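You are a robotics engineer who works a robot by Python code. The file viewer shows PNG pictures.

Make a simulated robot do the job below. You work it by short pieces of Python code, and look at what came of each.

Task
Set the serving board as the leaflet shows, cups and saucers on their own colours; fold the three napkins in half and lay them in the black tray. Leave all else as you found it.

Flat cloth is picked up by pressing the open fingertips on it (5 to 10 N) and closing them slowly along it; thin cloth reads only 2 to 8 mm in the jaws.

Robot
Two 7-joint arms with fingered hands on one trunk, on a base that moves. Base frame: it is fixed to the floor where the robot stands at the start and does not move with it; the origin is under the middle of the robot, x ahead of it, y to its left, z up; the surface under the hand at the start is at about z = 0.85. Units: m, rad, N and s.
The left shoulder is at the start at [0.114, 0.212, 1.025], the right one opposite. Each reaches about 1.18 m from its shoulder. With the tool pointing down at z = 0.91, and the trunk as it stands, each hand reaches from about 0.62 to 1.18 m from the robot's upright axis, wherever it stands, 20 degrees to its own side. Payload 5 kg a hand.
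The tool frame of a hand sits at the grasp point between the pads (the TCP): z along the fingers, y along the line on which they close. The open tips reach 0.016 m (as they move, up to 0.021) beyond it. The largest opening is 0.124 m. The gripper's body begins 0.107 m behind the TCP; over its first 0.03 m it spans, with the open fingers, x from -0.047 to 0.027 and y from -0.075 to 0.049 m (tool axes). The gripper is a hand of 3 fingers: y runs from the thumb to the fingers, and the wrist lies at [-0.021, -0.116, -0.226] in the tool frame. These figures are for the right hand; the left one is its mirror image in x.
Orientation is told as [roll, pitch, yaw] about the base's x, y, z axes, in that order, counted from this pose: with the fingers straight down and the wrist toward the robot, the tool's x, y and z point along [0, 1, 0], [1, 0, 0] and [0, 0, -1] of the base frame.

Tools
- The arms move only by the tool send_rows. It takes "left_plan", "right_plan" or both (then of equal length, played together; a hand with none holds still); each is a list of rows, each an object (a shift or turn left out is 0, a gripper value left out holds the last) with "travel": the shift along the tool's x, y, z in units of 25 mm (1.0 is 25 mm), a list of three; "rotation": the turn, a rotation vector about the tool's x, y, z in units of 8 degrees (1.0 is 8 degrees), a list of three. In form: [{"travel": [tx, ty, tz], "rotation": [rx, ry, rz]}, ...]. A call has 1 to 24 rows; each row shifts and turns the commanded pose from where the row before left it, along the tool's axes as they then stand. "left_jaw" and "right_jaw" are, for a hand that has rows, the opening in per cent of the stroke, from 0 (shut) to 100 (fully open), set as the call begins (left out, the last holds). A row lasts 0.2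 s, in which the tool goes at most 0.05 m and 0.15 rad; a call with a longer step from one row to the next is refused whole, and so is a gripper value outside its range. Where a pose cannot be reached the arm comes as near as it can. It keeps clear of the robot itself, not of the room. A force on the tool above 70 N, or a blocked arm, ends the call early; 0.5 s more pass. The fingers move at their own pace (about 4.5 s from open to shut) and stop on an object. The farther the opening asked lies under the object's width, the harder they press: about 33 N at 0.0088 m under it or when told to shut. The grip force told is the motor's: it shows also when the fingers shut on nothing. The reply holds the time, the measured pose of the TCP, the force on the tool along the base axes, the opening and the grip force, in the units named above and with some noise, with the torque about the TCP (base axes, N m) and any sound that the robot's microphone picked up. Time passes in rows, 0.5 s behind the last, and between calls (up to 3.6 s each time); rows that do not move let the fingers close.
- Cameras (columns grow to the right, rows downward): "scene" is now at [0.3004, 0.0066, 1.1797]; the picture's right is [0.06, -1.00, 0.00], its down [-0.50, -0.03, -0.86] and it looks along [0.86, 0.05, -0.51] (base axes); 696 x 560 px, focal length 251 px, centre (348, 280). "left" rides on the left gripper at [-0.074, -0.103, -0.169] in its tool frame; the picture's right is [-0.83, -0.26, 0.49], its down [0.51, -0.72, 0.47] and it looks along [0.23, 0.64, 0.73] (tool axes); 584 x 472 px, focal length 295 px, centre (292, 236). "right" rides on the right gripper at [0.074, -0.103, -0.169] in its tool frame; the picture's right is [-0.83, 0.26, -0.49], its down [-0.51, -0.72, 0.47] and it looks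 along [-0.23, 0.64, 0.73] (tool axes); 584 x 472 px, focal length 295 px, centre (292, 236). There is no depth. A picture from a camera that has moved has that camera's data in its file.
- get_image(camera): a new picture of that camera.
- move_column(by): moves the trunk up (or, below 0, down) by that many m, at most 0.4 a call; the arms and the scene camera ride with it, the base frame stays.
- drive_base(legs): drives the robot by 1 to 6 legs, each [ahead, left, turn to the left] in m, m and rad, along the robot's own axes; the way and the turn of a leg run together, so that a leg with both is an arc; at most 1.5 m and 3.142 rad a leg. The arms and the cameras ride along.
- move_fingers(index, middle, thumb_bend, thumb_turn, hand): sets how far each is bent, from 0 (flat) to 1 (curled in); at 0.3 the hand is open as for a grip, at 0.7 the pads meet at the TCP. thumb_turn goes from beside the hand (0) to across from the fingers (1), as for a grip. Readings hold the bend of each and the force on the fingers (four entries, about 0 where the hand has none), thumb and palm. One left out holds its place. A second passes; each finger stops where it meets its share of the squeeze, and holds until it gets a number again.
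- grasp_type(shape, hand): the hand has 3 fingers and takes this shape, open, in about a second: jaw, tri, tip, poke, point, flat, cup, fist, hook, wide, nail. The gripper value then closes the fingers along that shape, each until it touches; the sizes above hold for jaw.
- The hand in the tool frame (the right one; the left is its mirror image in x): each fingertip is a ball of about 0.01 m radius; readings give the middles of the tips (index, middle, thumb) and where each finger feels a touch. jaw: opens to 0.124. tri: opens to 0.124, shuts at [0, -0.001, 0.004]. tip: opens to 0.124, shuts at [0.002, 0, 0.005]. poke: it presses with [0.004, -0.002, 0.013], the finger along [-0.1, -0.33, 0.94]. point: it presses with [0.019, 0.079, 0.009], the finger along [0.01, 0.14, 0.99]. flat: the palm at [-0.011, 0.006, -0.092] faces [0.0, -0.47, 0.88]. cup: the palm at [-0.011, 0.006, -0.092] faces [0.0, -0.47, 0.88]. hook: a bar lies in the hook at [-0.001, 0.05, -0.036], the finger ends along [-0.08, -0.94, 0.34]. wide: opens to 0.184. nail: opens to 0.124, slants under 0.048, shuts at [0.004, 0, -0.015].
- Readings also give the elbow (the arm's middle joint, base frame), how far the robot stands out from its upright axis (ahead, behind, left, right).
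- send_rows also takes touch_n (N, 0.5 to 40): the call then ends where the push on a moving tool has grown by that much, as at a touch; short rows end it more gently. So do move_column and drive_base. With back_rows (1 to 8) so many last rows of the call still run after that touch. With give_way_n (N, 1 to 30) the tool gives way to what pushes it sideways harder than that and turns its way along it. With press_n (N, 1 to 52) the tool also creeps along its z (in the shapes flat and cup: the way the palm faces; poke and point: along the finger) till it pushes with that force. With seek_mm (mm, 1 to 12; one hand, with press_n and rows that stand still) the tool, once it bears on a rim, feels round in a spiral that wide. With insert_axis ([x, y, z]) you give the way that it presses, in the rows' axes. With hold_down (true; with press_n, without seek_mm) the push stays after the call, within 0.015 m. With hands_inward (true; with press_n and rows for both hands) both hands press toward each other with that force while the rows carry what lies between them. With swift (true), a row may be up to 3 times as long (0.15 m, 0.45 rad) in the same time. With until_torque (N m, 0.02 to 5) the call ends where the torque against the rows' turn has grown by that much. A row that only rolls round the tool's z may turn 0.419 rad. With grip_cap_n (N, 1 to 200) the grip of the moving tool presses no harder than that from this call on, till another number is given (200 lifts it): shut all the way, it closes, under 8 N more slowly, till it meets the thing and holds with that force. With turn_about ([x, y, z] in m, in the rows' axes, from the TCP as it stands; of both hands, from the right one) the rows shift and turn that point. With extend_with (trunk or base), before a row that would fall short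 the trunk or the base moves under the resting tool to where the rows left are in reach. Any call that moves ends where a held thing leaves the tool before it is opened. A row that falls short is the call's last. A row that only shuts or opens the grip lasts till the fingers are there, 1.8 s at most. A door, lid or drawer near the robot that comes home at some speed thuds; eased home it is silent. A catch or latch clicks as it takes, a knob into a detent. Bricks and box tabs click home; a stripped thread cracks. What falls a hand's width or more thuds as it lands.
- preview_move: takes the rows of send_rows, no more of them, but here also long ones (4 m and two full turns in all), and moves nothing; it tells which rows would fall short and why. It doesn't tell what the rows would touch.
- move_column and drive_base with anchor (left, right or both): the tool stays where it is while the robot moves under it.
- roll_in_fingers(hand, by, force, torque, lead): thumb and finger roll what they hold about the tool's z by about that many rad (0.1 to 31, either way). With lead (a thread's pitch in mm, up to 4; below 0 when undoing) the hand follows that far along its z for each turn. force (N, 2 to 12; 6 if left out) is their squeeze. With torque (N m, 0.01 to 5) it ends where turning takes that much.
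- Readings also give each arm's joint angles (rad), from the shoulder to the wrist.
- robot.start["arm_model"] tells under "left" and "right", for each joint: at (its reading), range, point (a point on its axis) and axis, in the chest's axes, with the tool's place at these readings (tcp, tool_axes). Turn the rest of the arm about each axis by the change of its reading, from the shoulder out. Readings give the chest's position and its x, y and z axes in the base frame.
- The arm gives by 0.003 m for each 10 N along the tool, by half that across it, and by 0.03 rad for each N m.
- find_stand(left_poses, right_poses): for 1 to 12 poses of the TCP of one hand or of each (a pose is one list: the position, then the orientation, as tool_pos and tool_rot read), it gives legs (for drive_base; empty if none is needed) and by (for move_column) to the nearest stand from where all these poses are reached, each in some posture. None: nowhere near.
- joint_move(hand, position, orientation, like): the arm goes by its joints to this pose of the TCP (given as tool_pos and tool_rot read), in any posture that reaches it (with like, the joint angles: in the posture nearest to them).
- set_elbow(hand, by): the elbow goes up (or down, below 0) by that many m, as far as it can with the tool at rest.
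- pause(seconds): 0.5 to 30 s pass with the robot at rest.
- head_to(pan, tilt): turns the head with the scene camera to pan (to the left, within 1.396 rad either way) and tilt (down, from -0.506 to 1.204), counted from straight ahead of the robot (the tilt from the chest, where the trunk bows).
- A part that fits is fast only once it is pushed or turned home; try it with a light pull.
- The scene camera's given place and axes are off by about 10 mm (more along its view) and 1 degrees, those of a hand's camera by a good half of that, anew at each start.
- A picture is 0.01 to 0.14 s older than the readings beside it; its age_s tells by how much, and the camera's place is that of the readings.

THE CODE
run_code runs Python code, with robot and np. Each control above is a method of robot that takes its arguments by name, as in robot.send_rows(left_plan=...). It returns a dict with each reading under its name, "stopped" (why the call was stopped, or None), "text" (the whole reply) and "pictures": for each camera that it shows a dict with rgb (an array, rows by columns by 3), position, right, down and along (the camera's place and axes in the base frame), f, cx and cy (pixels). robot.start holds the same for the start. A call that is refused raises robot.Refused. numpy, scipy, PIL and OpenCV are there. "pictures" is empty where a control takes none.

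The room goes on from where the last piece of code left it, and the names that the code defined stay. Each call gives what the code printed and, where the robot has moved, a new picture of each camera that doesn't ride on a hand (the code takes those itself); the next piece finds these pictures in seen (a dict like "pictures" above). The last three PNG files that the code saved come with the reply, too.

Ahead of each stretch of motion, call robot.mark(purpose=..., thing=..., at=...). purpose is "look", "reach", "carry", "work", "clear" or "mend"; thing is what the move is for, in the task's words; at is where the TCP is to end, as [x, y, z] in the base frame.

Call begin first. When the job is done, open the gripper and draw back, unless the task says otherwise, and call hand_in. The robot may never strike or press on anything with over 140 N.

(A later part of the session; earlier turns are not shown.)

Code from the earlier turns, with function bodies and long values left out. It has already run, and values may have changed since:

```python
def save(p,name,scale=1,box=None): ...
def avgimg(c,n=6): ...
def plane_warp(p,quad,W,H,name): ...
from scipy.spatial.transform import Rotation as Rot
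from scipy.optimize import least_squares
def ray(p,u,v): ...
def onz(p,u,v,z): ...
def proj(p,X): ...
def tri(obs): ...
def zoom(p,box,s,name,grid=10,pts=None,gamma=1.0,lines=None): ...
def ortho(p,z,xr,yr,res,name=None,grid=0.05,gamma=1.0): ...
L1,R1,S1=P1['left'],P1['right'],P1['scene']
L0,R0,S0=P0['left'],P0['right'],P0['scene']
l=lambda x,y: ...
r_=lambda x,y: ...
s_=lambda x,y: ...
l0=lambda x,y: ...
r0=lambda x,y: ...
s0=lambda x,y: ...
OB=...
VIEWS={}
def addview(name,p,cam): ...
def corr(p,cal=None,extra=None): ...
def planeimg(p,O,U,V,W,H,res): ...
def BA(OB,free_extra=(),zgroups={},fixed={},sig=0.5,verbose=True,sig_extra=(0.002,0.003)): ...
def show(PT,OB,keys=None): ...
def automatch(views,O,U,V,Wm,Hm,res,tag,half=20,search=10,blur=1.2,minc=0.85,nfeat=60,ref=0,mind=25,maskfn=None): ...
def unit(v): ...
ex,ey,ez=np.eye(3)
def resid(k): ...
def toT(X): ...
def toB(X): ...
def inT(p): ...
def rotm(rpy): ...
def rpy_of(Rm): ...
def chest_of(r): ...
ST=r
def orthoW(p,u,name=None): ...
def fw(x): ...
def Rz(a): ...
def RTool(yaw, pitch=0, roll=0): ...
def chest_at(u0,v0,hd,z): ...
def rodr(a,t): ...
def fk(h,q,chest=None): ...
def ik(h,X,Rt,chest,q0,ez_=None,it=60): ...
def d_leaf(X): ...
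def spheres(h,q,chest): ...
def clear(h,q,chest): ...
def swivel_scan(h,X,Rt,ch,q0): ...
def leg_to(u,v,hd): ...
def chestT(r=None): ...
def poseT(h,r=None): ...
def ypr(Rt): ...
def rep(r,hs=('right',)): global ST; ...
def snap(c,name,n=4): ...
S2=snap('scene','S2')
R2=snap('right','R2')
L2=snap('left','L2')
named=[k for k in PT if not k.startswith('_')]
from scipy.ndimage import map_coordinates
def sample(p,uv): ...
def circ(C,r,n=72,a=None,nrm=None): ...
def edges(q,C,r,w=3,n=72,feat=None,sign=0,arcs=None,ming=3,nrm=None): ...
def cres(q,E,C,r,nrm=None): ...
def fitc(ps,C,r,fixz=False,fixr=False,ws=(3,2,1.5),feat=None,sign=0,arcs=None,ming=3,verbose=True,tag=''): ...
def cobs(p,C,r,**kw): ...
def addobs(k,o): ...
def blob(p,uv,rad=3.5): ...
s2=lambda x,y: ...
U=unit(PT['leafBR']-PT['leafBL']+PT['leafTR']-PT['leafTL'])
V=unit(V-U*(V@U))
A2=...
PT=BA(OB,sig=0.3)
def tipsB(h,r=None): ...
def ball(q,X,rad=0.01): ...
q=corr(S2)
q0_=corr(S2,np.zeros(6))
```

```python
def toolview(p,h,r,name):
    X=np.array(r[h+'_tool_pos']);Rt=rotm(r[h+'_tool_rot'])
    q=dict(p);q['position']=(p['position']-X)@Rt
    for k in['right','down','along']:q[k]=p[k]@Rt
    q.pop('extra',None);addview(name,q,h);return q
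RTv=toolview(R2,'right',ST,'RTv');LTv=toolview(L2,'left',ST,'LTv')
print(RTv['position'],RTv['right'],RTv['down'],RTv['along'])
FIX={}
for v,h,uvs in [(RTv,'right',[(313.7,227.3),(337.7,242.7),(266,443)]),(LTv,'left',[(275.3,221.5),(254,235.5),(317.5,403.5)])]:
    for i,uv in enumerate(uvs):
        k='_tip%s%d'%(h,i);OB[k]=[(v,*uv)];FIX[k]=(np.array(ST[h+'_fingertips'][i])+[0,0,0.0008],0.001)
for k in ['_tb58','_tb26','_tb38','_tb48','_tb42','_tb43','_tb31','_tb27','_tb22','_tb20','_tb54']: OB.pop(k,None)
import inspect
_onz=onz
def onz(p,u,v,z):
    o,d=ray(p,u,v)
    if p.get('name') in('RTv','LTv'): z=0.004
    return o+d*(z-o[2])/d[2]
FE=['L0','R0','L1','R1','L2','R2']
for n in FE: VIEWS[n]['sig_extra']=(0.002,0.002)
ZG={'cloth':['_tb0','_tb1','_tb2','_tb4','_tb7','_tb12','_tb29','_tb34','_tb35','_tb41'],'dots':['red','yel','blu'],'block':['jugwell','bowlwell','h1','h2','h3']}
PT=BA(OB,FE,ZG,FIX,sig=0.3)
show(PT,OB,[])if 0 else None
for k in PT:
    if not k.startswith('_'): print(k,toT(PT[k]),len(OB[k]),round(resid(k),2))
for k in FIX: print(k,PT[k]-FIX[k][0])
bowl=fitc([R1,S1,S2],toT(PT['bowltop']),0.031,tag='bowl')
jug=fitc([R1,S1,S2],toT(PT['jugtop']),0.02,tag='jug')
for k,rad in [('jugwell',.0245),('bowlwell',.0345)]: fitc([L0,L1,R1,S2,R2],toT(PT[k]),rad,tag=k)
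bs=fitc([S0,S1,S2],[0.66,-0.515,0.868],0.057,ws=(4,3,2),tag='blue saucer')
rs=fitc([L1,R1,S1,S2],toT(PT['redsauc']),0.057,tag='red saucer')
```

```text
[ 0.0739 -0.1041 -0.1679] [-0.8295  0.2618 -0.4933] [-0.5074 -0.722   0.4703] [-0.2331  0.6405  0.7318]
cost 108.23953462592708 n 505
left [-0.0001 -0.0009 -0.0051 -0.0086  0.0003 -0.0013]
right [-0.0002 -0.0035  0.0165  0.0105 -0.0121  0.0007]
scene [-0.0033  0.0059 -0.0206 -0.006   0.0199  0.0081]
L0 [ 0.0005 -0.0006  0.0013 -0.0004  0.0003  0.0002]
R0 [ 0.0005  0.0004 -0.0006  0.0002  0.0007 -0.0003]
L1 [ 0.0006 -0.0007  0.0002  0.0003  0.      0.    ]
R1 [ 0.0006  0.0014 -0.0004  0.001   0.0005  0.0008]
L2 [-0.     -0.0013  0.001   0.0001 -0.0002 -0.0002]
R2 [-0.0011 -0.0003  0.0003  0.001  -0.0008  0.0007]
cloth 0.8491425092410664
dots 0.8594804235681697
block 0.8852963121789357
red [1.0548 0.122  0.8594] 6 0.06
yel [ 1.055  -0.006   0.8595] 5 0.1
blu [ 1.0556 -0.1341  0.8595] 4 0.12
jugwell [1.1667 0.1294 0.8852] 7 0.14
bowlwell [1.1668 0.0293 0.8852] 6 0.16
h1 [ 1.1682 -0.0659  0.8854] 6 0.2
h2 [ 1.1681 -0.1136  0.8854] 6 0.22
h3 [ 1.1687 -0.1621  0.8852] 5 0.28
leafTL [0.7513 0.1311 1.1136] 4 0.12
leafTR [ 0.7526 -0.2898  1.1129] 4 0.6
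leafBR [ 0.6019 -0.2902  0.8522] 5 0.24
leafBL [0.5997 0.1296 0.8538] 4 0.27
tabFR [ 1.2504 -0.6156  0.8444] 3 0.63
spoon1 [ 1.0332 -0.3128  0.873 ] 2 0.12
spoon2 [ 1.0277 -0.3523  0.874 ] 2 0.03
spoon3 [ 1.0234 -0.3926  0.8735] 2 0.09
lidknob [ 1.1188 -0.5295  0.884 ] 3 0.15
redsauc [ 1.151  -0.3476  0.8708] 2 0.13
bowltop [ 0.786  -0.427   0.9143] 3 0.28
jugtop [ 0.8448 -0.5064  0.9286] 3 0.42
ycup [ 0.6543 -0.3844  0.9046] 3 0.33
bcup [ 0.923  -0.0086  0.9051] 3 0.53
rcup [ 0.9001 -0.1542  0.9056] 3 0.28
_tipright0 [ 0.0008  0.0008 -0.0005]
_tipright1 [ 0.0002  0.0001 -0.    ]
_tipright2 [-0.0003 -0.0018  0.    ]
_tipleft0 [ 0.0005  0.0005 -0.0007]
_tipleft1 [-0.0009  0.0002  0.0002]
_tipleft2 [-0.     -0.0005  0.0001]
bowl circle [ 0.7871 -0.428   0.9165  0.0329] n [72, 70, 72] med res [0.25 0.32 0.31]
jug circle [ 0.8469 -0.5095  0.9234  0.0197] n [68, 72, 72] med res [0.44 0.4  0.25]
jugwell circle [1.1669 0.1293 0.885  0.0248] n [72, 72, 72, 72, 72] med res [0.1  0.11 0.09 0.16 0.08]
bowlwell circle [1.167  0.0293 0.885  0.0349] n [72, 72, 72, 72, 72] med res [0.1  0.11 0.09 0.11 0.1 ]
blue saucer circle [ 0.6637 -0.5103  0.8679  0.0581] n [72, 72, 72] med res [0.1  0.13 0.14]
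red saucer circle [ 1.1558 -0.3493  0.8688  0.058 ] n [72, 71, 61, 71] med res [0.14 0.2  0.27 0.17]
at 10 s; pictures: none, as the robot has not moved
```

```python
from scipy.spatial.transform import Slerp
from scipy.ndimage import gaussian_filter1d
def path(p0,R0_,wps,vmax=0.042,wmax=0.135,rnd=0.035,ease=(2,2),n=None):
    Ps=[np.array(p0,float)];Rs=[R0_]
    for w in wps:
        Ps.append(np.array(w[0],float));Rs.append(Rs[-1] if w[1] is None else w[1])
    D=[];Q=[]
    k=vmax/wmax
    for i in range(len(Ps)-1):
        rv=Rot.from_matrix(Rs[i+1]@Rs[i].T).as_rotvec();L=max(np.linalg.norm(Ps[i+1]-Ps[i]),k*np.linalg.norm(rv));m=max(2,int(L/0.001))
        for f in np.arange(m)/m:
            D.append(Ps[i]+(Ps[i+1]-Ps[i])*f)
        Q.append((Rot.from_rotvec(np.outer(np.arange(m)/m,rv))*Rot.from_matrix(Rs[i])).as_quat())
    D.append(Ps[-1]);Q.append(Rot.from_matrix(Rs[-1]).as_quat()[None]);D=np.array(D);Q=np.concatenate(Q)
    for i in range(1,len(Q)):
        if Q[i]@Q[i-1]<0:Q[i]*=-1
    if len(wps)>1 and rnd>0:
        A=np.c_[D,Q];m=min(len(A)-1,int(rnd/0.001*2))
        A=np.r_[2*A[0]-A[m:0:-1],A,2*A[-1]-A[-2:-m-2:-1]]
        A=gaussian_filter1d(A,min(rnd/0.001/2,m/4),axis=0)[m:-m];D=A[:,:3];Q=A[:,3:]
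    Rr=Rot.from_quat(Q)
    s=np.r_[0,np.cumsum(np.maximum(np.linalg.norm(np.diff(D,axis=0),axis=1),k*(Rr[1:]*Rr[:-1].inv()).magnitude())+1e-9)]
    def prof(N):
        w=np.ones(N)
        for j in range(ease[0]):
            if j<N:w[j]=min(w[j],(j+1)/(ease[0]+1))
        for j in range(ease[1]):
            if j<N:w[-1-j]=min(w[-1-j],(j+1)/(ease[1]+1))
        return w/w.sum()
    N=1
    while prof(N).max()*s[-1]>vmax:N+=1
    if n is not None:N=max(N,n)
    ss=np.clip(np.cumsum(prof(N))*s[-1],0,s[-1])
    Po=np.stack([np.interp(ss,s,D[:,j]) for j in range(3)],1);Ro=Slerp(s,Rr)(ss).as_matrix()
    Po[-1]=Ps[-1];Ro[-1]=Rs[-1]
    return list(zip(Po,Ro))
def to_rows(p0,R0_,poses):
    rows=[];p=np.array(p0);Rm=R0_
    for X,Rt in poses:
        rows.append({'travel':((X-p)@Rm/0.025).round(4).tolist(),'rotation':(Rot.from_matrix(Rm.T@Rt).as_rotvec()/np.radians(8)).round(4).tolist()});p=X;Rm=Rt
    return rows
def sim(h,poses,q=None,ch=None):
    q=np.array(ST[h+'_joint angles']) if q is None else q;ch=ch or chestT();cl=[];er=0
    for X,Rt in poses:
        q,e=ik(h,X,Rt,ch,q,None,20);cl.append(clear(h,q,ch));er=max(er,e)
    cl=np.array(cl);print('  sim rows',len(poses),'min clear leaflet/wall/table',cl.min(0).round(3),'at',cl.argmin(0),'err %.4f'%er,'q',q.round(2),'elbow',fk(h,q,ch)[0][3].round(2))
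    return q,cl.min(0)
def go(h,wps,jaw=None,dry=False,hold=0,minclear=0.01,pk={},**kw):
    p0,R0_=poseT(h);poses=path(p0,R0_,wps,**pk);poses+=[poses[-1]]*hold
    rows=to_rows(p0,R0_,poses);q,cl=sim(h,poses)
    if dry:
        print(robot.preview_move(**{h+'_plan':rows[:24]})['text']);return poses
    assert cl[0]>minclear,'too close to the leaflet'
    for i in range(0,len(rows),24):
        a={h+'_plan':rows[i:i+24]}
        if jaw is not None and i==0:a[h+'_jaw']=float(jaw)
        r=robot.send_rows(**a,**kw)
        if r['stopped']:break
    rep(r,(h,));keep(r);return r
LAST={}
def keep(r):
    for c,p in r['pictures'].items(): LAST[c]=p
def mark(purpose,thing,X): robot.mark(purpose=purpose,thing=thing,at=[round(float(x),4) for x in toB(X)])
LFa=np.array([0.600,0,0.85]);LFb=np.array([0.753,0,1.116]);LFv=(-0.292,0.133)
W=[([0.85,-0.33,1.27],RTool(35)),([0.845,-0.507,1.10],RTool(37)),([0.845,-0.507,0.975],RTool(37))]
go('right',W,dry=True);
```

```text
sim rows 18 min clear leaflet/wall/table [0.191 0.28  0.171] at [11  0 17] err 0.0000 q [ 1.36  1.96 -1.67  2.35  0.87 -0.52  0.68] elbow [ 0.53 -0.9   1.41]
every row is in reach
right fingertips at the last pose, as now bent (base frame): [[0.966, -0.281, 0.971], [0.985, -0.297, 0.97], [0.877, -0.393, 0.973]]
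at 10 s; pictures: scene
```

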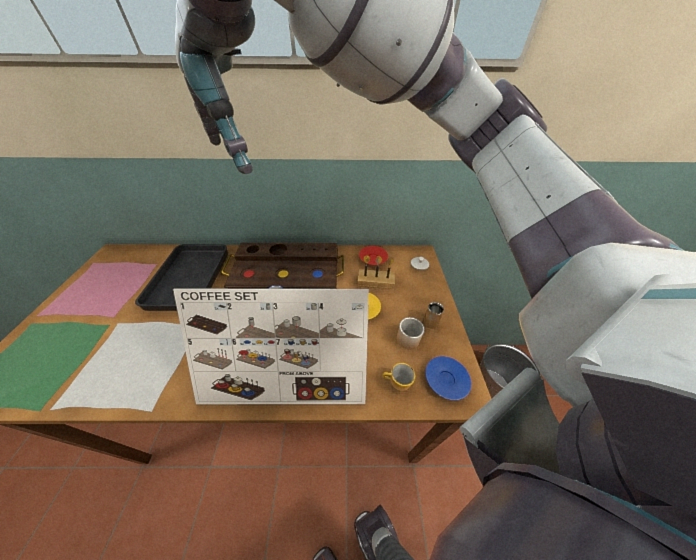

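```python
mark('reach','milk jug',[0.845,-0.507,0.975])
r=go('right',W,jaw=68)
print(list(r['pictures']),ST['right_fingertips'],ST['chest position'])
R3=snap('right','R3');R3['st']=ST
q=inT(R3)
def C_(q,x): return proj(q,circ(x[:3],x[3],73,a=np.linspace(0,2*np.pi,73)))
zoom(R3,(0,0,584,472),2,'r.png',50,lines=[C_(q,jug),C_(q,bowl),C_(q,rs),C_(q,np.r_[jug[:2],0.849,0.0228])],pts=proj(corr(R3),[PT[k] for k in named]),gamma=0.8)
```

```text
sim rows 18 min clear leaflet/wall/table [0.191 0.28  0.171] at [11  0 17] err 0.0000 q [ 1.36  1.96 -1.67  2.35  0.87 -0.52  0.68] elbow [ 0.53 -0.9   1.41]
t 13.8 stopped None
   ["right joints allow a turn about the tool's z of: [2.269, -0.175]"]
  right [ 0.8448 -0.5068  0.9744] ypr [37.   0.1 -0.2] F [-0.1 -0.3 -0.1] gap 0.083 gf 0.1 [0.1, 0.1, 0.1, 0.0, 0.0, 0.0] elbow [ 0.52 -0.91  1.39] clear [0.201 0.334 0.171] q [ 1.51  1.97 -1.78  2.35  0.91 -0.57  0.61]
[] [[0.008, 0.0521, 0.0053], [-0.0153, 0.0515, 0.0051], [-0.0003, -0.053, 0.0035]] [0.3161, -0.2205, 1.3556]
at 14 s; pictures: scene, r.png
```

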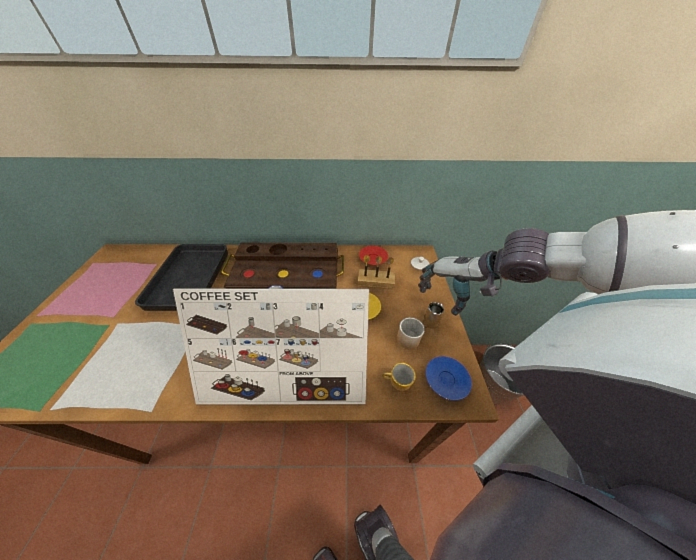

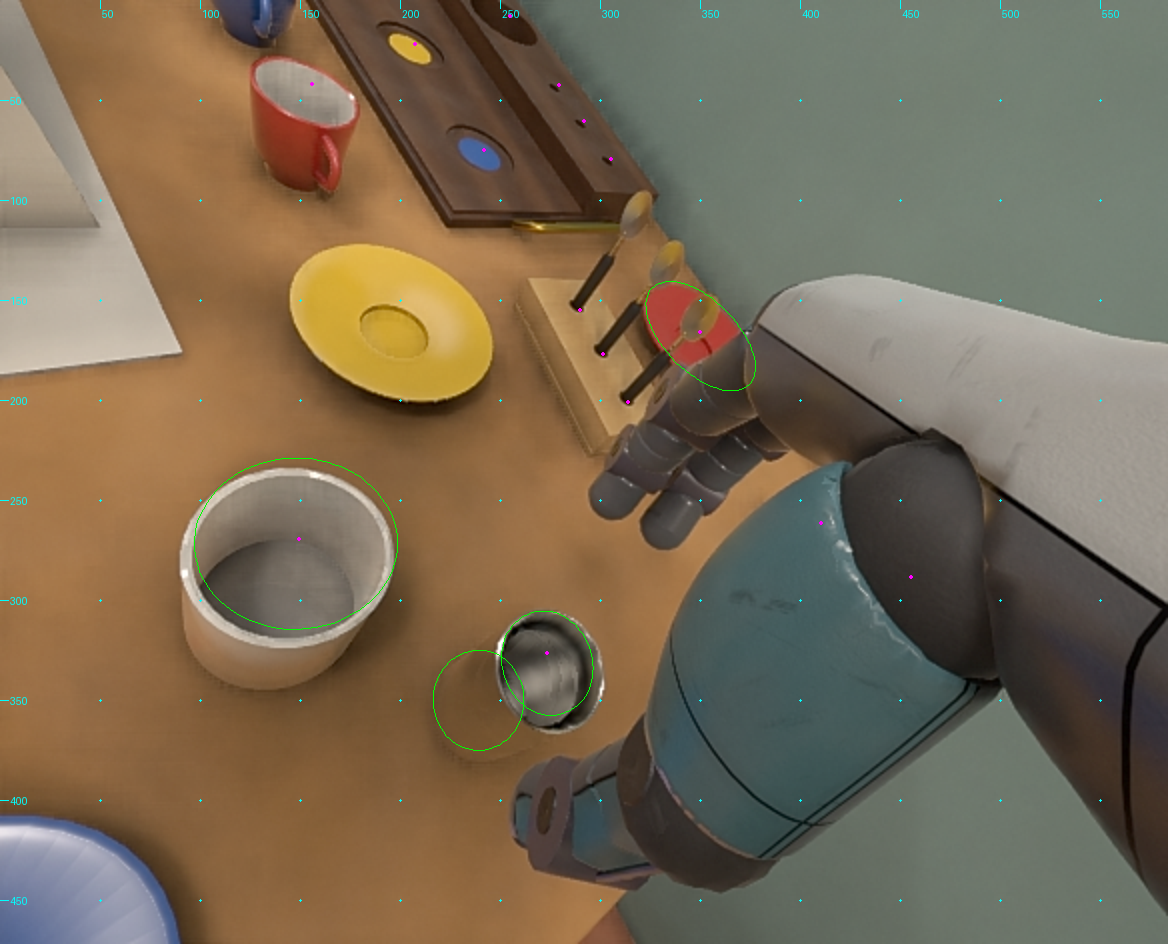

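```python
zoom(R3,(80,220,320,400),6,'a.png',10,gamma=0.8)
zoom(R3,(110,0,380,230),5,'b.png',10,gamma=0.7)
```

```text
at 14 s; pictures: a.png, b.png
```

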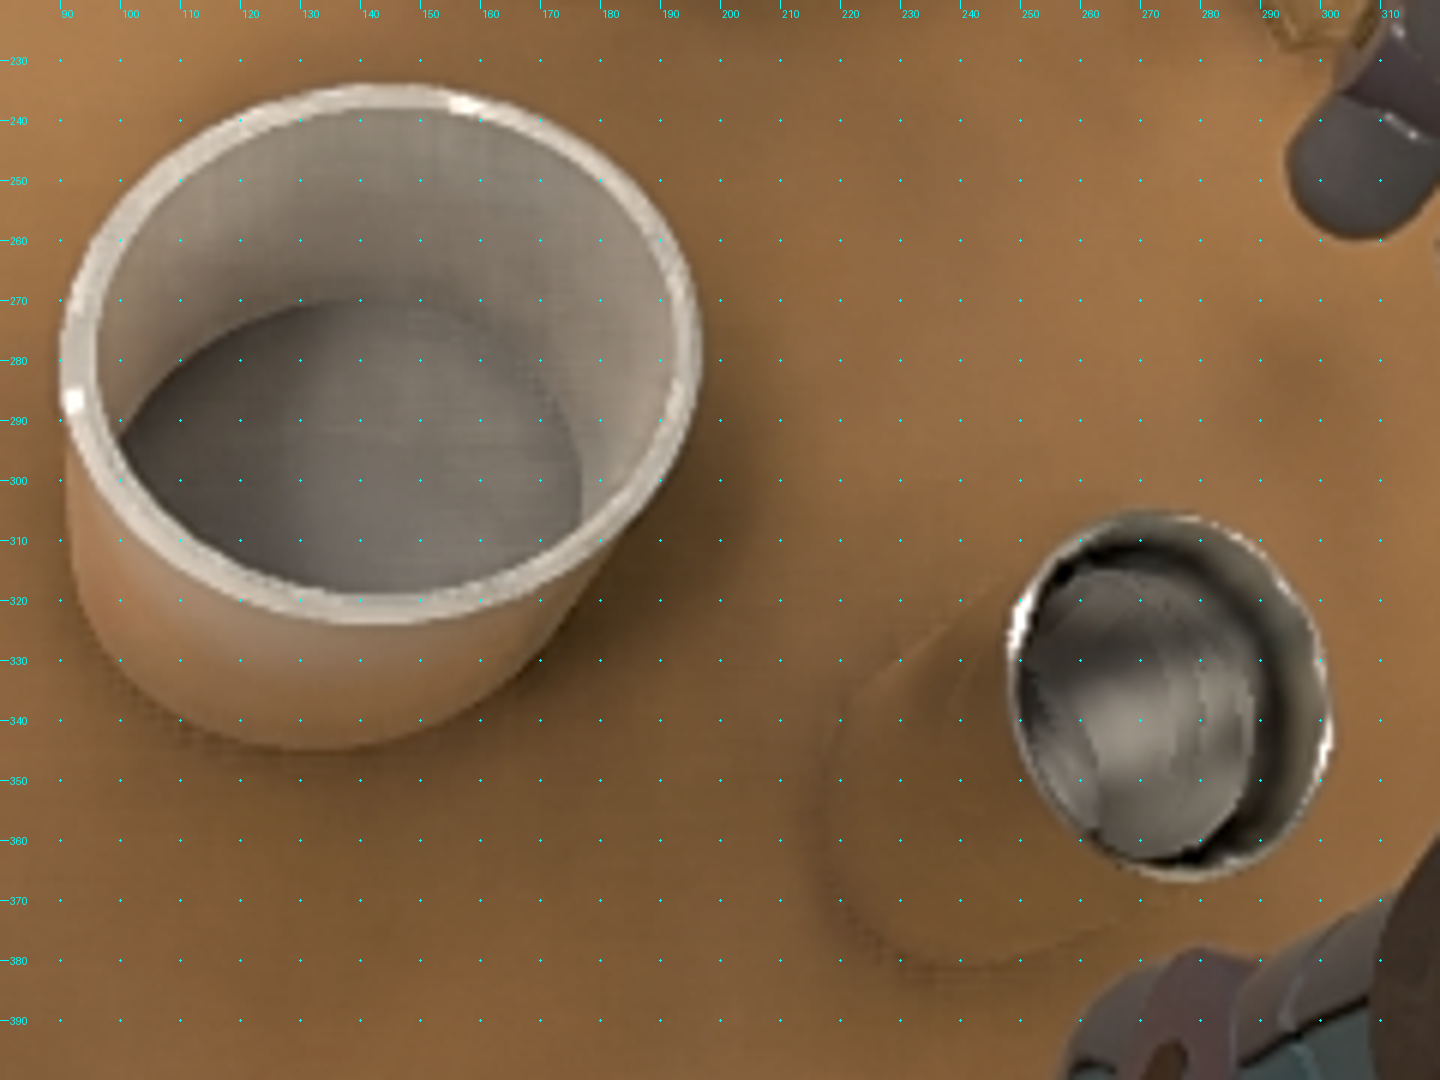

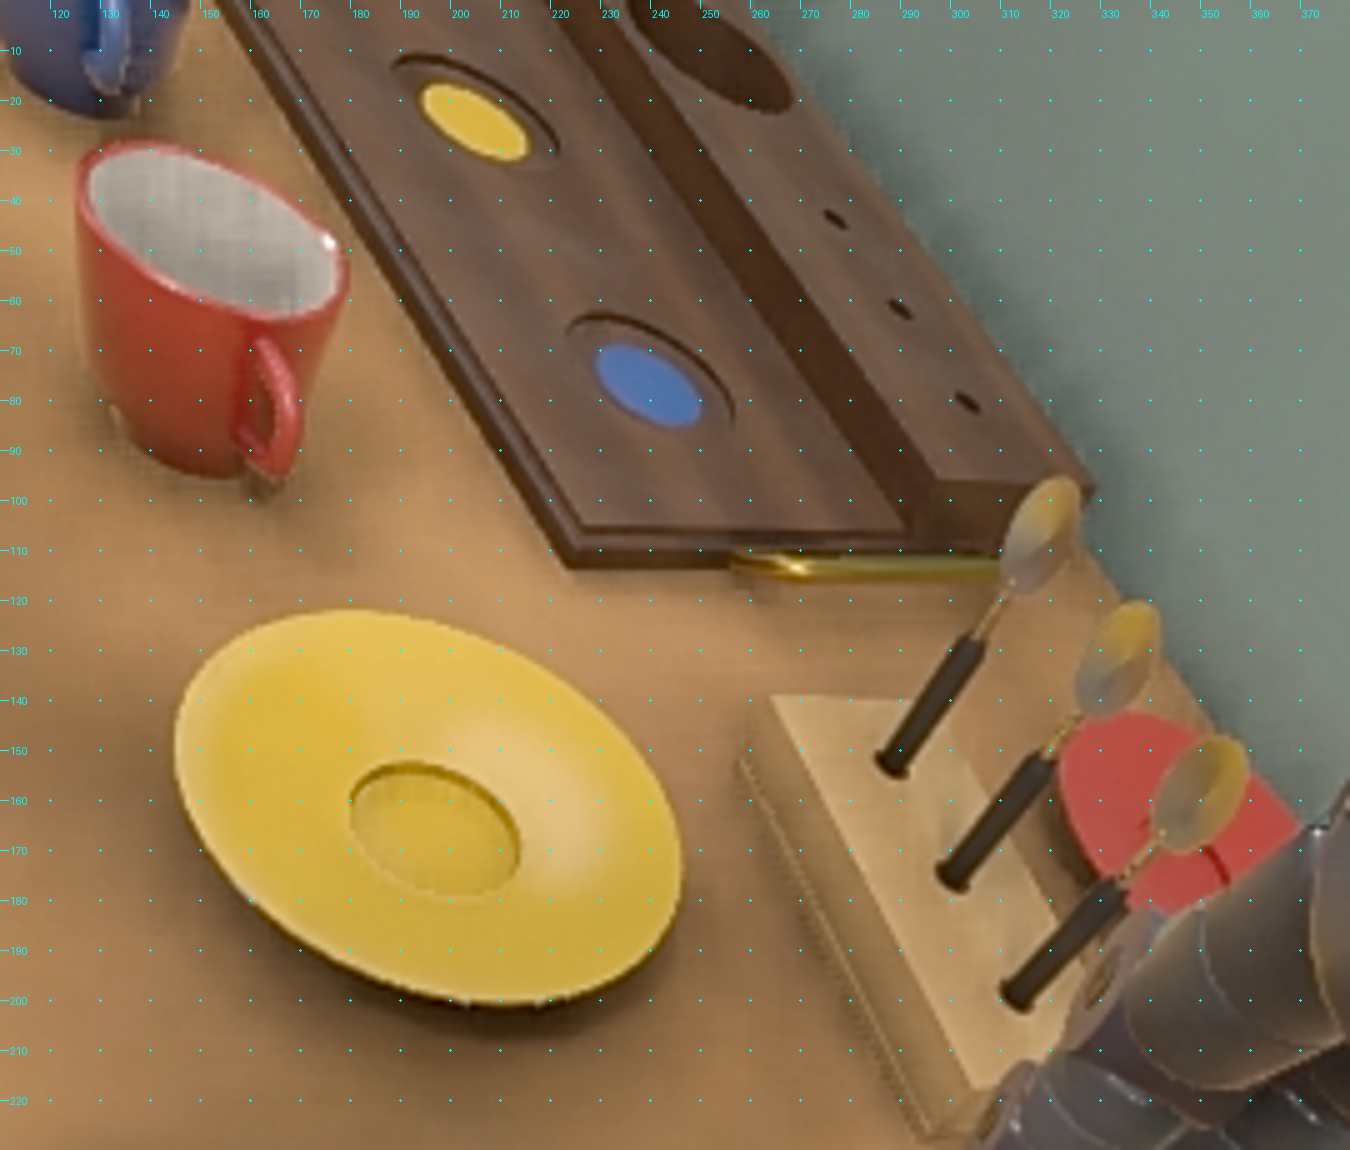

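```python
def fitpts(p,E,C,r,fixz=True,fixr=False,tag=''):
    q=inT(p) if 'isT' not in p else p;E=np.array(E,float);x=np.r_[C,r].astype(float);free=[0,1]+([] if fixz else [2])+([] if fixr else [3])
    def f(y):
        z=x.copy();z[free]=y;return cres(q,E,z[:3],z[3])
    s=least_squares(f,x[free],x_scale=0.001);x[free]=s.x;print(tag,x,np.round(s.fun,1));return x
a_=lambda L:[(80+x/6,220+y/6) for x,y in L]
b_=lambda L:[(110+x/5,y/5) for x,y in L]
jt=fitpts(R3,a_([(1160,511),(1007,645),(1180,882),(1332,735),(1290,585),(1045,560),(1050,790),(1290,835)]),[.845,-.507,.9286],.021,tag='jugtop')
jb=fitpts(R3,a_([(826,790),(850,700),(845,885),(950,965),(890,945),(1060,945)]),[.845,-.507,.849],.0228,tag='jugbase')
bt=fitpts(R3,a_([(400,83),(60,360),(380,625),(702,345),(620,165),(150,180),(140,525),(620,535)]),[.787,-.428,.915],.033,tag='bowltop')
bb=fitpts(R3,a_([(310,750),(150,700),(90,620),(450,718),(540,645)]),[.787,-.428,.849],.033,tag='bowlbase')
ys=fitpts(R3,b_([(350,610),(175,740),(500,1005),(682,855),(560,680),(260,905)]),[.9,-.3,.868],.058,tag='ysauc')
rc=fitpts(R3,b_([(130,141),(76,190),(270,322),(350,265),(250,175),(150,280)]),[.9,-.154,.905],.031,tag='rcup')
q=inT(R3)
addobs('jugtop',(R3,*proj(q,jt[:3])));addobs('bowltop',(R3,*proj(q,bt[:3])));addobs('rcup',(R3,*proj(q,rc[:3])))
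for k,o in {'yel':(475,122),'blu':(648,386),'h1':(836,219),'h2':(900,310),'h3':(967,403),'spoon1':(892,764),'spoon2':(953,877),'spoon3':(1017,996)}.items(): addobs(k,(R3,*b_([o])[0]))
for k,o in {'spoon1':s2(779,229),'spoon2':s2(833,233),'spoon3':s2(889,238)}.items(): addobs(k,o)
OB['ysauc']=[cobs(p,ys[:3],.058,fixr=True,ws=(5,3,2),arcs=a) for p,a in [(R3,None),(L1,[(-20,170)])]]
OB['redsauc']=[cobs(p,rs[:3],.058) for p in [L1,R1,S2]]
OB['bsauc']=[cobs(p,bs[:3],.058) for p in [S0,S1,S2]]
ZG['sauc']=['ysauc','redsauc','bsauc']
FE.append('R3');R3['sig_extra']=(0.0025,0.003)
PT=BA(OB,FE,ZG,FIX,sig=0.3)
def showT():
    for k in PT:
        if not k.startswith('_'): print(k,toT(PT[k]),len(OB[k]),round(resid(k),2))
showT()
```

```text
jugtop [ 0.8438 -0.5124  0.9286  0.0225] [ 0.4 -0.8 -0.4 -0.1  0.4 -0.5  1.3 -0.3]
jugbase [ 0.8491 -0.5135  0.849   0.026 ] [ 0.3 -0.2  0.   0.5 -0.7 -0.1]
bowltop [ 0.7836 -0.4315  0.915   0.0339] [-0.1 -1.  -0.1  0.4 -0.2  0.6  0.8 -0.3]
bowlbase [ 0.783  -0.4323  0.849   0.0334] [ 0.2 -0.2  0.1 -0.1  0. ]
ysauc [ 0.8986 -0.3005  0.868   0.0581] [-0.1 -0.1 -0.2 -0.   0.2  0.3]
rcup [ 0.8949 -0.1623  0.905   0.0297] [-0.3  0.2  0.3 -0.2  0.3 -0.4]
cost 144.65153468223355 n 541
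left [-0.0002 -0.0009 -0.0052 -0.0085  0.0008 -0.0014]
right [-0.0001 -0.0033  0.0168  0.011  -0.012   0.002 ]
scene [-0.0029  0.006  -0.0207 -0.0059  0.02    0.0081]
L0 [ 0.0004 -0.0009  0.0012 -0.0003  0.0002  0.0003]
R0 [ 0.0002  0.0002 -0.0005 -0.0005  0.0009  0.0004]
L1 [ 0.0007 -0.0006  0.0003 -0.0001  0.0001 -0.0001]
R1 [ 0.0004  0.0011 -0.0003  0.0002  0.0012  0.0018]
L2 [-0.0001 -0.0014  0.0009  0.0002 -0.0001 -0.0002]
R2 [-0.0013 -0.0007  0.0005 -0.0002 -0.0006  0.0013]
R3 [ 0.001   0.002  -0.0008  0.0068  0.0006 -0.0053]
cloth 0.8490037741156204
dots 0.8593478159090716
block 0.885258844898376
sauc 0.8685240160128574
red [1.0547 0.1216 0.8593] 6 0.06
yel [ 1.0548 -0.0064  0.8594] 6 0.13
blu [ 1.0552 -0.1345  0.8594] 5 0.29
jugwell [1.1665 0.129  0.8852] 7 0.16
bowlwell [1.1666 0.0289 0.8852] 6 0.16
h1 [ 1.168  -0.0663  0.8854] 7 0.19
h2 [ 1.1681 -0.1141  0.8852] 7 0.22
h3 [ 1.1681 -0.1624  0.8853] 6 0.29
leafTL [0.7513 0.1308 1.1135] 4 0.11
leafTR [ 0.7524 -0.2902  1.1128] 4 0.6
leafBR [ 0.6019 -0.2906  0.852 ] 5 0.25
leafBL [0.5995 0.1293 0.8537] 4 0.29
tabFR [ 1.2496 -0.6157  0.8451] 3 0.67
spoon1 [ 1.0304 -0.3105  0.8779] 4 0.66
spoon2 [ 1.0256 -0.3504  0.878 ] 4 0.5
spoon3 [ 1.0211 -0.3901  0.8779] 4 0.58
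lidknob [ 1.1181 -0.5297  0.8846] 3 0.2
redsauc [ 1.1557 -0.3498  0.8687] 3 0.17
bowltop [ 0.7863 -0.4279  0.9129] 4 0.28
jugtop [ 0.8482 -0.5099  0.9229] 4 0.84
ycup [ 0.6544 -0.3848  0.9042] 3 0.34
bcup [ 0.9228 -0.0089  0.9052] 3 0.52
rcup [ 0.9009 -0.1552  0.9037] 4 0.43
ysauc [ 0.9017 -0.2975  0.8686] 2 0.19
bsauc [ 0.6632 -0.5103  0.8683] 3 0.15
at 14 s; pictures: none, as the robot has not moved
```

```python
def told(p):
    q=dict(p);q['extra']=np.zeros(6);q=inT(q);q['isT']=True;return q
def tcp_for(C,Rt,off=(-0.003,0.0005,0)): return np.array(C)-Rt@np.array(off)
def still(h,n,jaw=None,**kw):
    a={h+'_plan':[{}]*n}
    if jaw is not None:a[h+'_jaw']=float(jaw)
    r=robot.send_rows(**a,**kw);rep(r,(h,));print('  tips',r[h+'_fingertips']);return r
Rj=RTool(37);G=tcp_for([0.8455,-0.513,0.897],Rj)
mark('reach','milk jug',G)
go('right',[(G+[0,0,0.045],Rj),(G,Rj)],jaw=58,pk=dict(vmax=0.022,rnd=0.02))
r=still('right',6,jaw=0,grip_cap_n=14)
print(r['text'])
```

```text
sim rows 6 min clear leaflet/wall/table [0.199 0.335 0.093] at [5 0 5] err 0.0000 q [ 1.58  1.89 -2.02  2.26  0.64 -0.48  0.8 ] elbow [ 0.55 -0.9   1.36]
t 15.3 stopped None
   ["right joints allow a turn about the tool's z of: [2.094, -0.175]"]
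  right [ 0.844  -0.5111  0.8977] ypr [37.  -0.2  0.3] F [ 0.4 -0.2  0.1] gap 0.0708 gf 0.0 [0.0, 0.0, 0.0, 0.1, 0.1, 0.0] elbow [ 0.55 -0.9   1.36] clear [0.201 0.335 0.093] q [ 1.57  1.89 -2.02  2.26  0.64 -0.47  0.8 ]
t 18.1 stopped None
   ["right joints allow a turn about the tool's z of: [2.094, -0.175]"]
  right [ 0.8439 -0.5111  0.8978] ypr [37.  -0.3  0.3] F [0.3 0.  0.1] gap 0.0372 gf 13.8 [8.8, 5.3, 0.0, 0.1, 13.3, 0.1] elbow [ 0.55 -0.9   1.36] clear [0.2   0.336 0.093] q [ 1.57  1.89 -2.02  2.26  0.64 -0.47  0.8 ]
  tips [[0.0075, 0.0273, 0.0052], [-0.0166, 0.0271, 0.0048], [0.0017, -0.0328, 0.004]]
t: 18.1
left_tool_pos: [0.4778, 0.5004, 1.3334]
left_tool_rot: [-0.003, -0.005, 0.754]
left_force: [-0.5, -0.1, 0.1]
left_mean force: [-0.49, -0.07, -0.09]
left_wrist_torque: [0.03, -0.08, -0.02]
left_finger_gap: 0.1239
left_finger_force: 0.0
left_shape: jaw
left_bend: [0.3, 0.3, 0.3, 0.97]
left_finger forces: [0.1, 0.1, 0.0, 0.0, 0.1, 0.1]
left_fingertips: [[-0.0091, 0.0711, 0.0043], [0.0167, 0.0724, 0.005], [0.0006, -0.0716, 0.0018]]
left_joint angles: [1.283, 1.124, -0.414, 1.979, 1.203, -1.747, 0.555]
left_elbow: [0.0431, 0.3981, 1.27]
right_tool_pos: [0.9247, -0.3439, 0.8978]
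right_tool_rot: [0.005, -0.005, 0.834]
right_force: [0.3, 0.1, 0.1]
right_mean force: [0.43, -0.05, 0.14]
right_wrist_torque: [0.03, 0.05, 0.02]
right_finger_gap: 0.0372
right_finger_force: 13.8
right_shape: jaw
right_bend: [0.58, 0.59, 0.57, 1.0]
right_finger forces: [8.8, 5.3, 0.0, 0.1, 13.3, 0.1]
right_fingertips: [[0.0075, 0.0273, 0.0052], [-0.0166, 0.0271, 0.0048], [0.0017, -0.0328, 0.004]]
right_touch: [[0.0052, 0.0207, 0.0055], [-0.0121, 0.021, 0.005], [0.0013, -0.0249, 0.0037]]
right_joint angles: [1.574, 1.892, -2.016, 2.262, 0.641, -0.466, 0.796]
right_elbow: [0.706, -0.7818, 1.3641]
right joints allow a turn about the tool's z of: [2.094, -0.175]
trunk travel left (down, up): [-0.534, 0.029]
robot x, y, heading: [0.3082, -0.2299, 0.756]
stands out: [0.72, 0.26, 0.73, 0.76]
chest position: [0.3156, -0.2209, 1.3563]
chest axes: [[0.7075, 0.6675, -0.2321], [-0.6862, 0.7274, 0.0], [0.1688, 0.1593, 0.9727]]
head pan, tilt: [-0.55, 0.798]
at 18 s; pictures: scene
```

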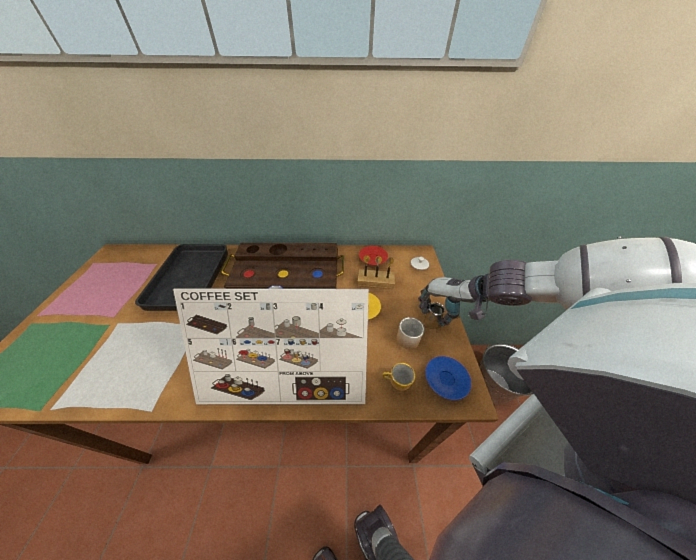

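```python
def circ3(T):
    T=np.array(T)[:,:2];A=np.c_[2*T,np.ones(3)];s=np.linalg.solve(A,(T**2).sum(1));return s[:2],np.sqrt(s[2]+s[:2]@s[:2])
print(circ3(ST['right_touch']),circ3(ST['right_fingertips']))
R4=snap('right','R4');R4['st']=ST
q=told(R4);X,Rt=poseT('right');c=X+Rt@np.r_[circ3(ST['right_touch'])[0],0]
zoom(R4,(180,180,400,400),5,'r.png',10,lines=[C_(q,np.r_[c[:2],0.9235,0.023]),C_(q,np.r_[c[:2],0.849,0.0235])],gamma=0.8)
Rp=RTool(42);offj=np.r_[circ3(ST['right_touch'])[0],0]
Gp=tcp_for([1.1665,0.129,0.955],Rp,offj)
W=[([0.846,-0.51,1.03],None),([1.0,-0.25,1.075],RTool(40)),([1.15,0.11,1.03],Rp),(Gp,Rp)]
go('right',W,dry=True);
```

```text
(array([-0.0038, -0.0015]), np.float64(0.023963349116014922)) (array([-0.0043, -0.0019]), np.float64(0.031488324161017614))
  sim rows 24 min clear leaflet/wall/table [0.069 0.016 0.107] at [23 23  0] err 0.0000 q [ 1.56  0.38 -1.47  0.88  1.12 -0.84  0.45] elbow [ 0.85 -0.33  1.25]
every row is in reach
right fingertips at the last pose, as now bent (base frame): [[1.129, 0.376, 0.947], [1.148, 0.361, 0.947], [1.098, 0.324, 0.948]]
at 18 s; pictures: scene, r.png
```

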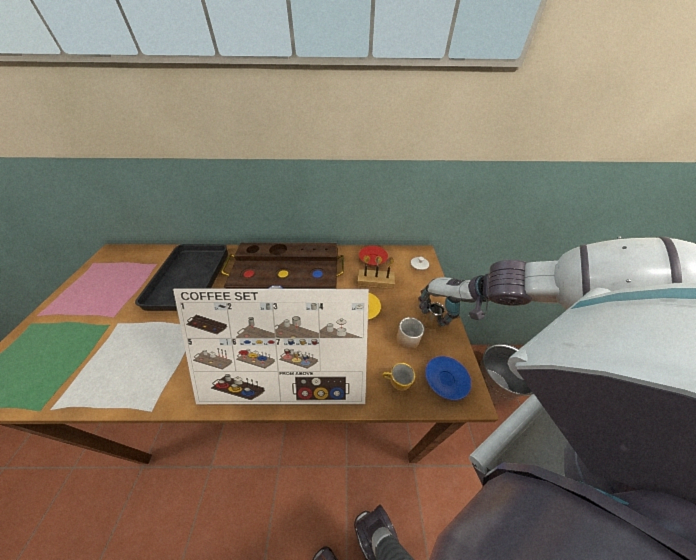

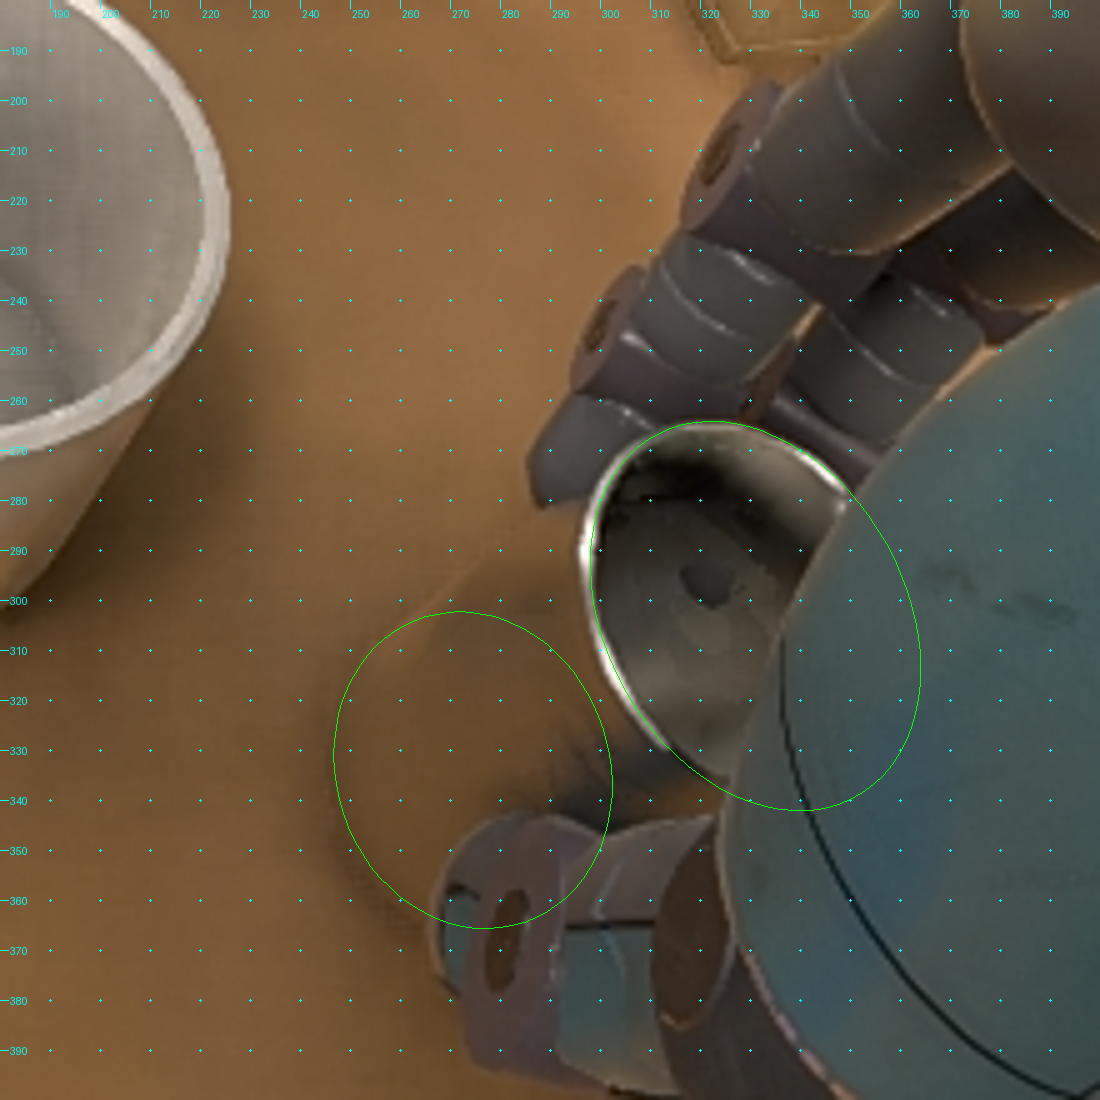

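```python
Gp=tcp_for([1.1665,0.129,0.962],Rp,offj)
W=[([0.846,-0.51,1.03],None),([1.0,-0.25,1.075],RTool(40)),([1.15,0.11,1.04],Rp),(Gp,Rp)]
mark('carry','milk jug',Gp)
go('right',W)
def hs(name,h='right'):
    p=snap(h,name);p['st']=ST;p['sig_extra']=(0.0025,0.004);return p
R5=hs('R5');q=told(R5);X,Rt=poseT('right')
def held(off,dz,rad,h='right',r=None):
    X,Rt=poseT(h,r);return np.r_[X+Rt@(np.array(off)+[0,0,dz]),rad]
KN={'jugwell':.0248,'bowlwell':.0349,'red':.018,'yel':.018,'blu':.018,'h1':.005,'h2':.005,'h3':.005}
def knl(q): return [C_(q,np.r_[toT(PT[k]),r_]) for k,r_ in KN.items() if (toT(PT[k])-q['position'])@q['along']>0.05]
zoom(R5,(60,150,400,472),4,'r.png',20,lines=knl(q)+[C_(q,held(offj,-0.0257,.023)),C_(q,held(offj,0.0488,.024))],gamma=0.6)
```

```text
sim rows 24 min clear leaflet/wall/table [0.072 0.016 0.107] at [23 23  0] err 0.0000 q [ 1.57  0.38 -1.47  0.89  1.12 -0.85  0.46] elbow [ 0.85 -0.33  1.25]
t 23.5 stopped None
   ["right joints allow a turn about the tool's z of: [1.222, -0.698]"]
  right [1.1647 0.133  0.9599] ypr [42.1  0.2 -0.1] F [-0.1 -0.1 -0.7] gap 0.0381 gf 14.5 [8.5, 5.5, 0.0, 0.0, 13.8, 0.0] elbow [ 0.85 -0.33  1.25] clear [0.072 0.016 0.157] q [ 1.57  0.38 -1.48  0.88  1.13 -0.84  0.45]
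at 24 s; pictures: scene, r.png
```

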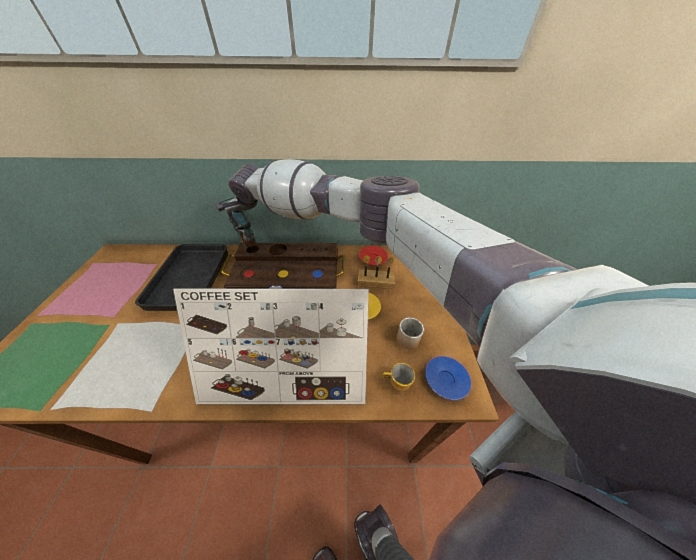

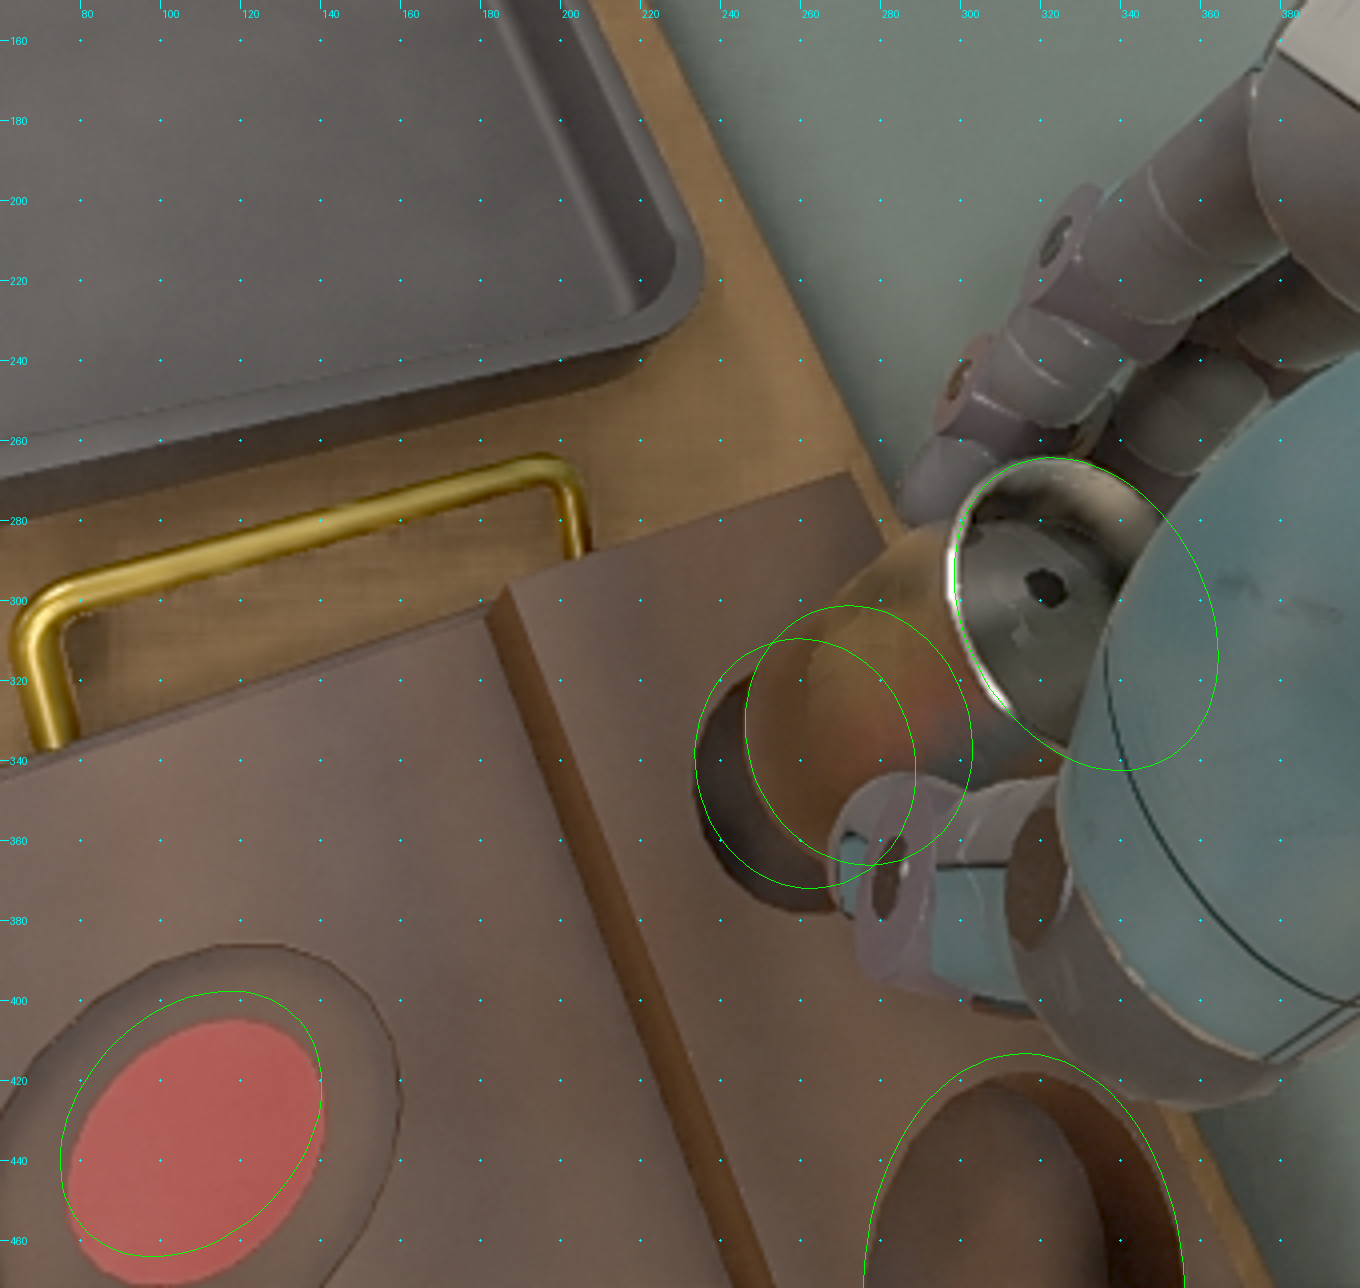

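```python
z_=lambda L,x0=60,y0=150,s=4:[(x0+x/s,y0+y/s) for x,y in L]
q=told(R5)
w=fitpts(q,z_([(752,674),(712,715),(693,785),(710,848),(755,896),(815,913)]),[1.1665,.125,.8852],.0248,fixr=True,tag='jugwell')
w=fitc([q],w[:3],.0248,fixz=True,ws=(2,1.5),arcs=[(115,245)],tag='jugwell')
d=fitc([q],[1.0547,.1176,.8594],.018,fixz=True,ws=(5,3,2),tag='red')
d1=fitc([q],d[:3]+[0,0,.004],.029,fixz=True,ws=(6,3,2),tag='recess')
b=fitc([q],[1.1666,.025,.8852],.0349,fixz=True,ws=(5,3,2),arcs=[(20,200)],tag='bowlwell')
for k,rad in[('red',.018),('yel',.018)]: fitc([L0,L1,R1,R2],toT(PT[k]),rad,tag=k)
jb=fitpts(q,z_([(748,690),(746,745),(765,800),(800,840),(775,642)]),held(offj,0.0488,.024)[:3],.024,fixr=True,tag='jug foot');print(held(offj,0.0488,.024))
zoom(R5,(220,270,320,390),10,'r.png',10,lines=[C_(q,w),C_(q,jb)],gamma=0.6)
```

```text
jugwell [1.1646 0.1249 0.8852 0.0248] [ 0.3  0.2 -0.3 -0.2  0.2  0.2]
jugwell circle [1.1644 0.1249 0.8852 0.0248] n [27] med res [0.11]
red circle [1.0543 0.1173 0.8594 0.0176] n [66] med res [0.11]
recess circle [1.0543 0.1172 0.8634 0.0291] n [50] med res [0.16]
bowlwell circle [1.1652 0.0263 0.8852 0.0347] n [25] med res [0.12]
red circle [1.0548 0.1217 0.8592 0.0181] n [72, 72, 72, 72] med res [0.12 0.11 0.1  0.06]
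yel circle [ 1.0549 -0.0064  0.8595  0.0183] n [72, 72, 72, 72] med res [0.08 0.14 0.11 0.11]
jug foot [1.1659 0.1289 0.9111 0.024 ] [-0.3 -0.1 -0.   0.2  0.3]
[1.166  0.129  0.9111 0.024 ]
at 24 s; pictures: r.png
```

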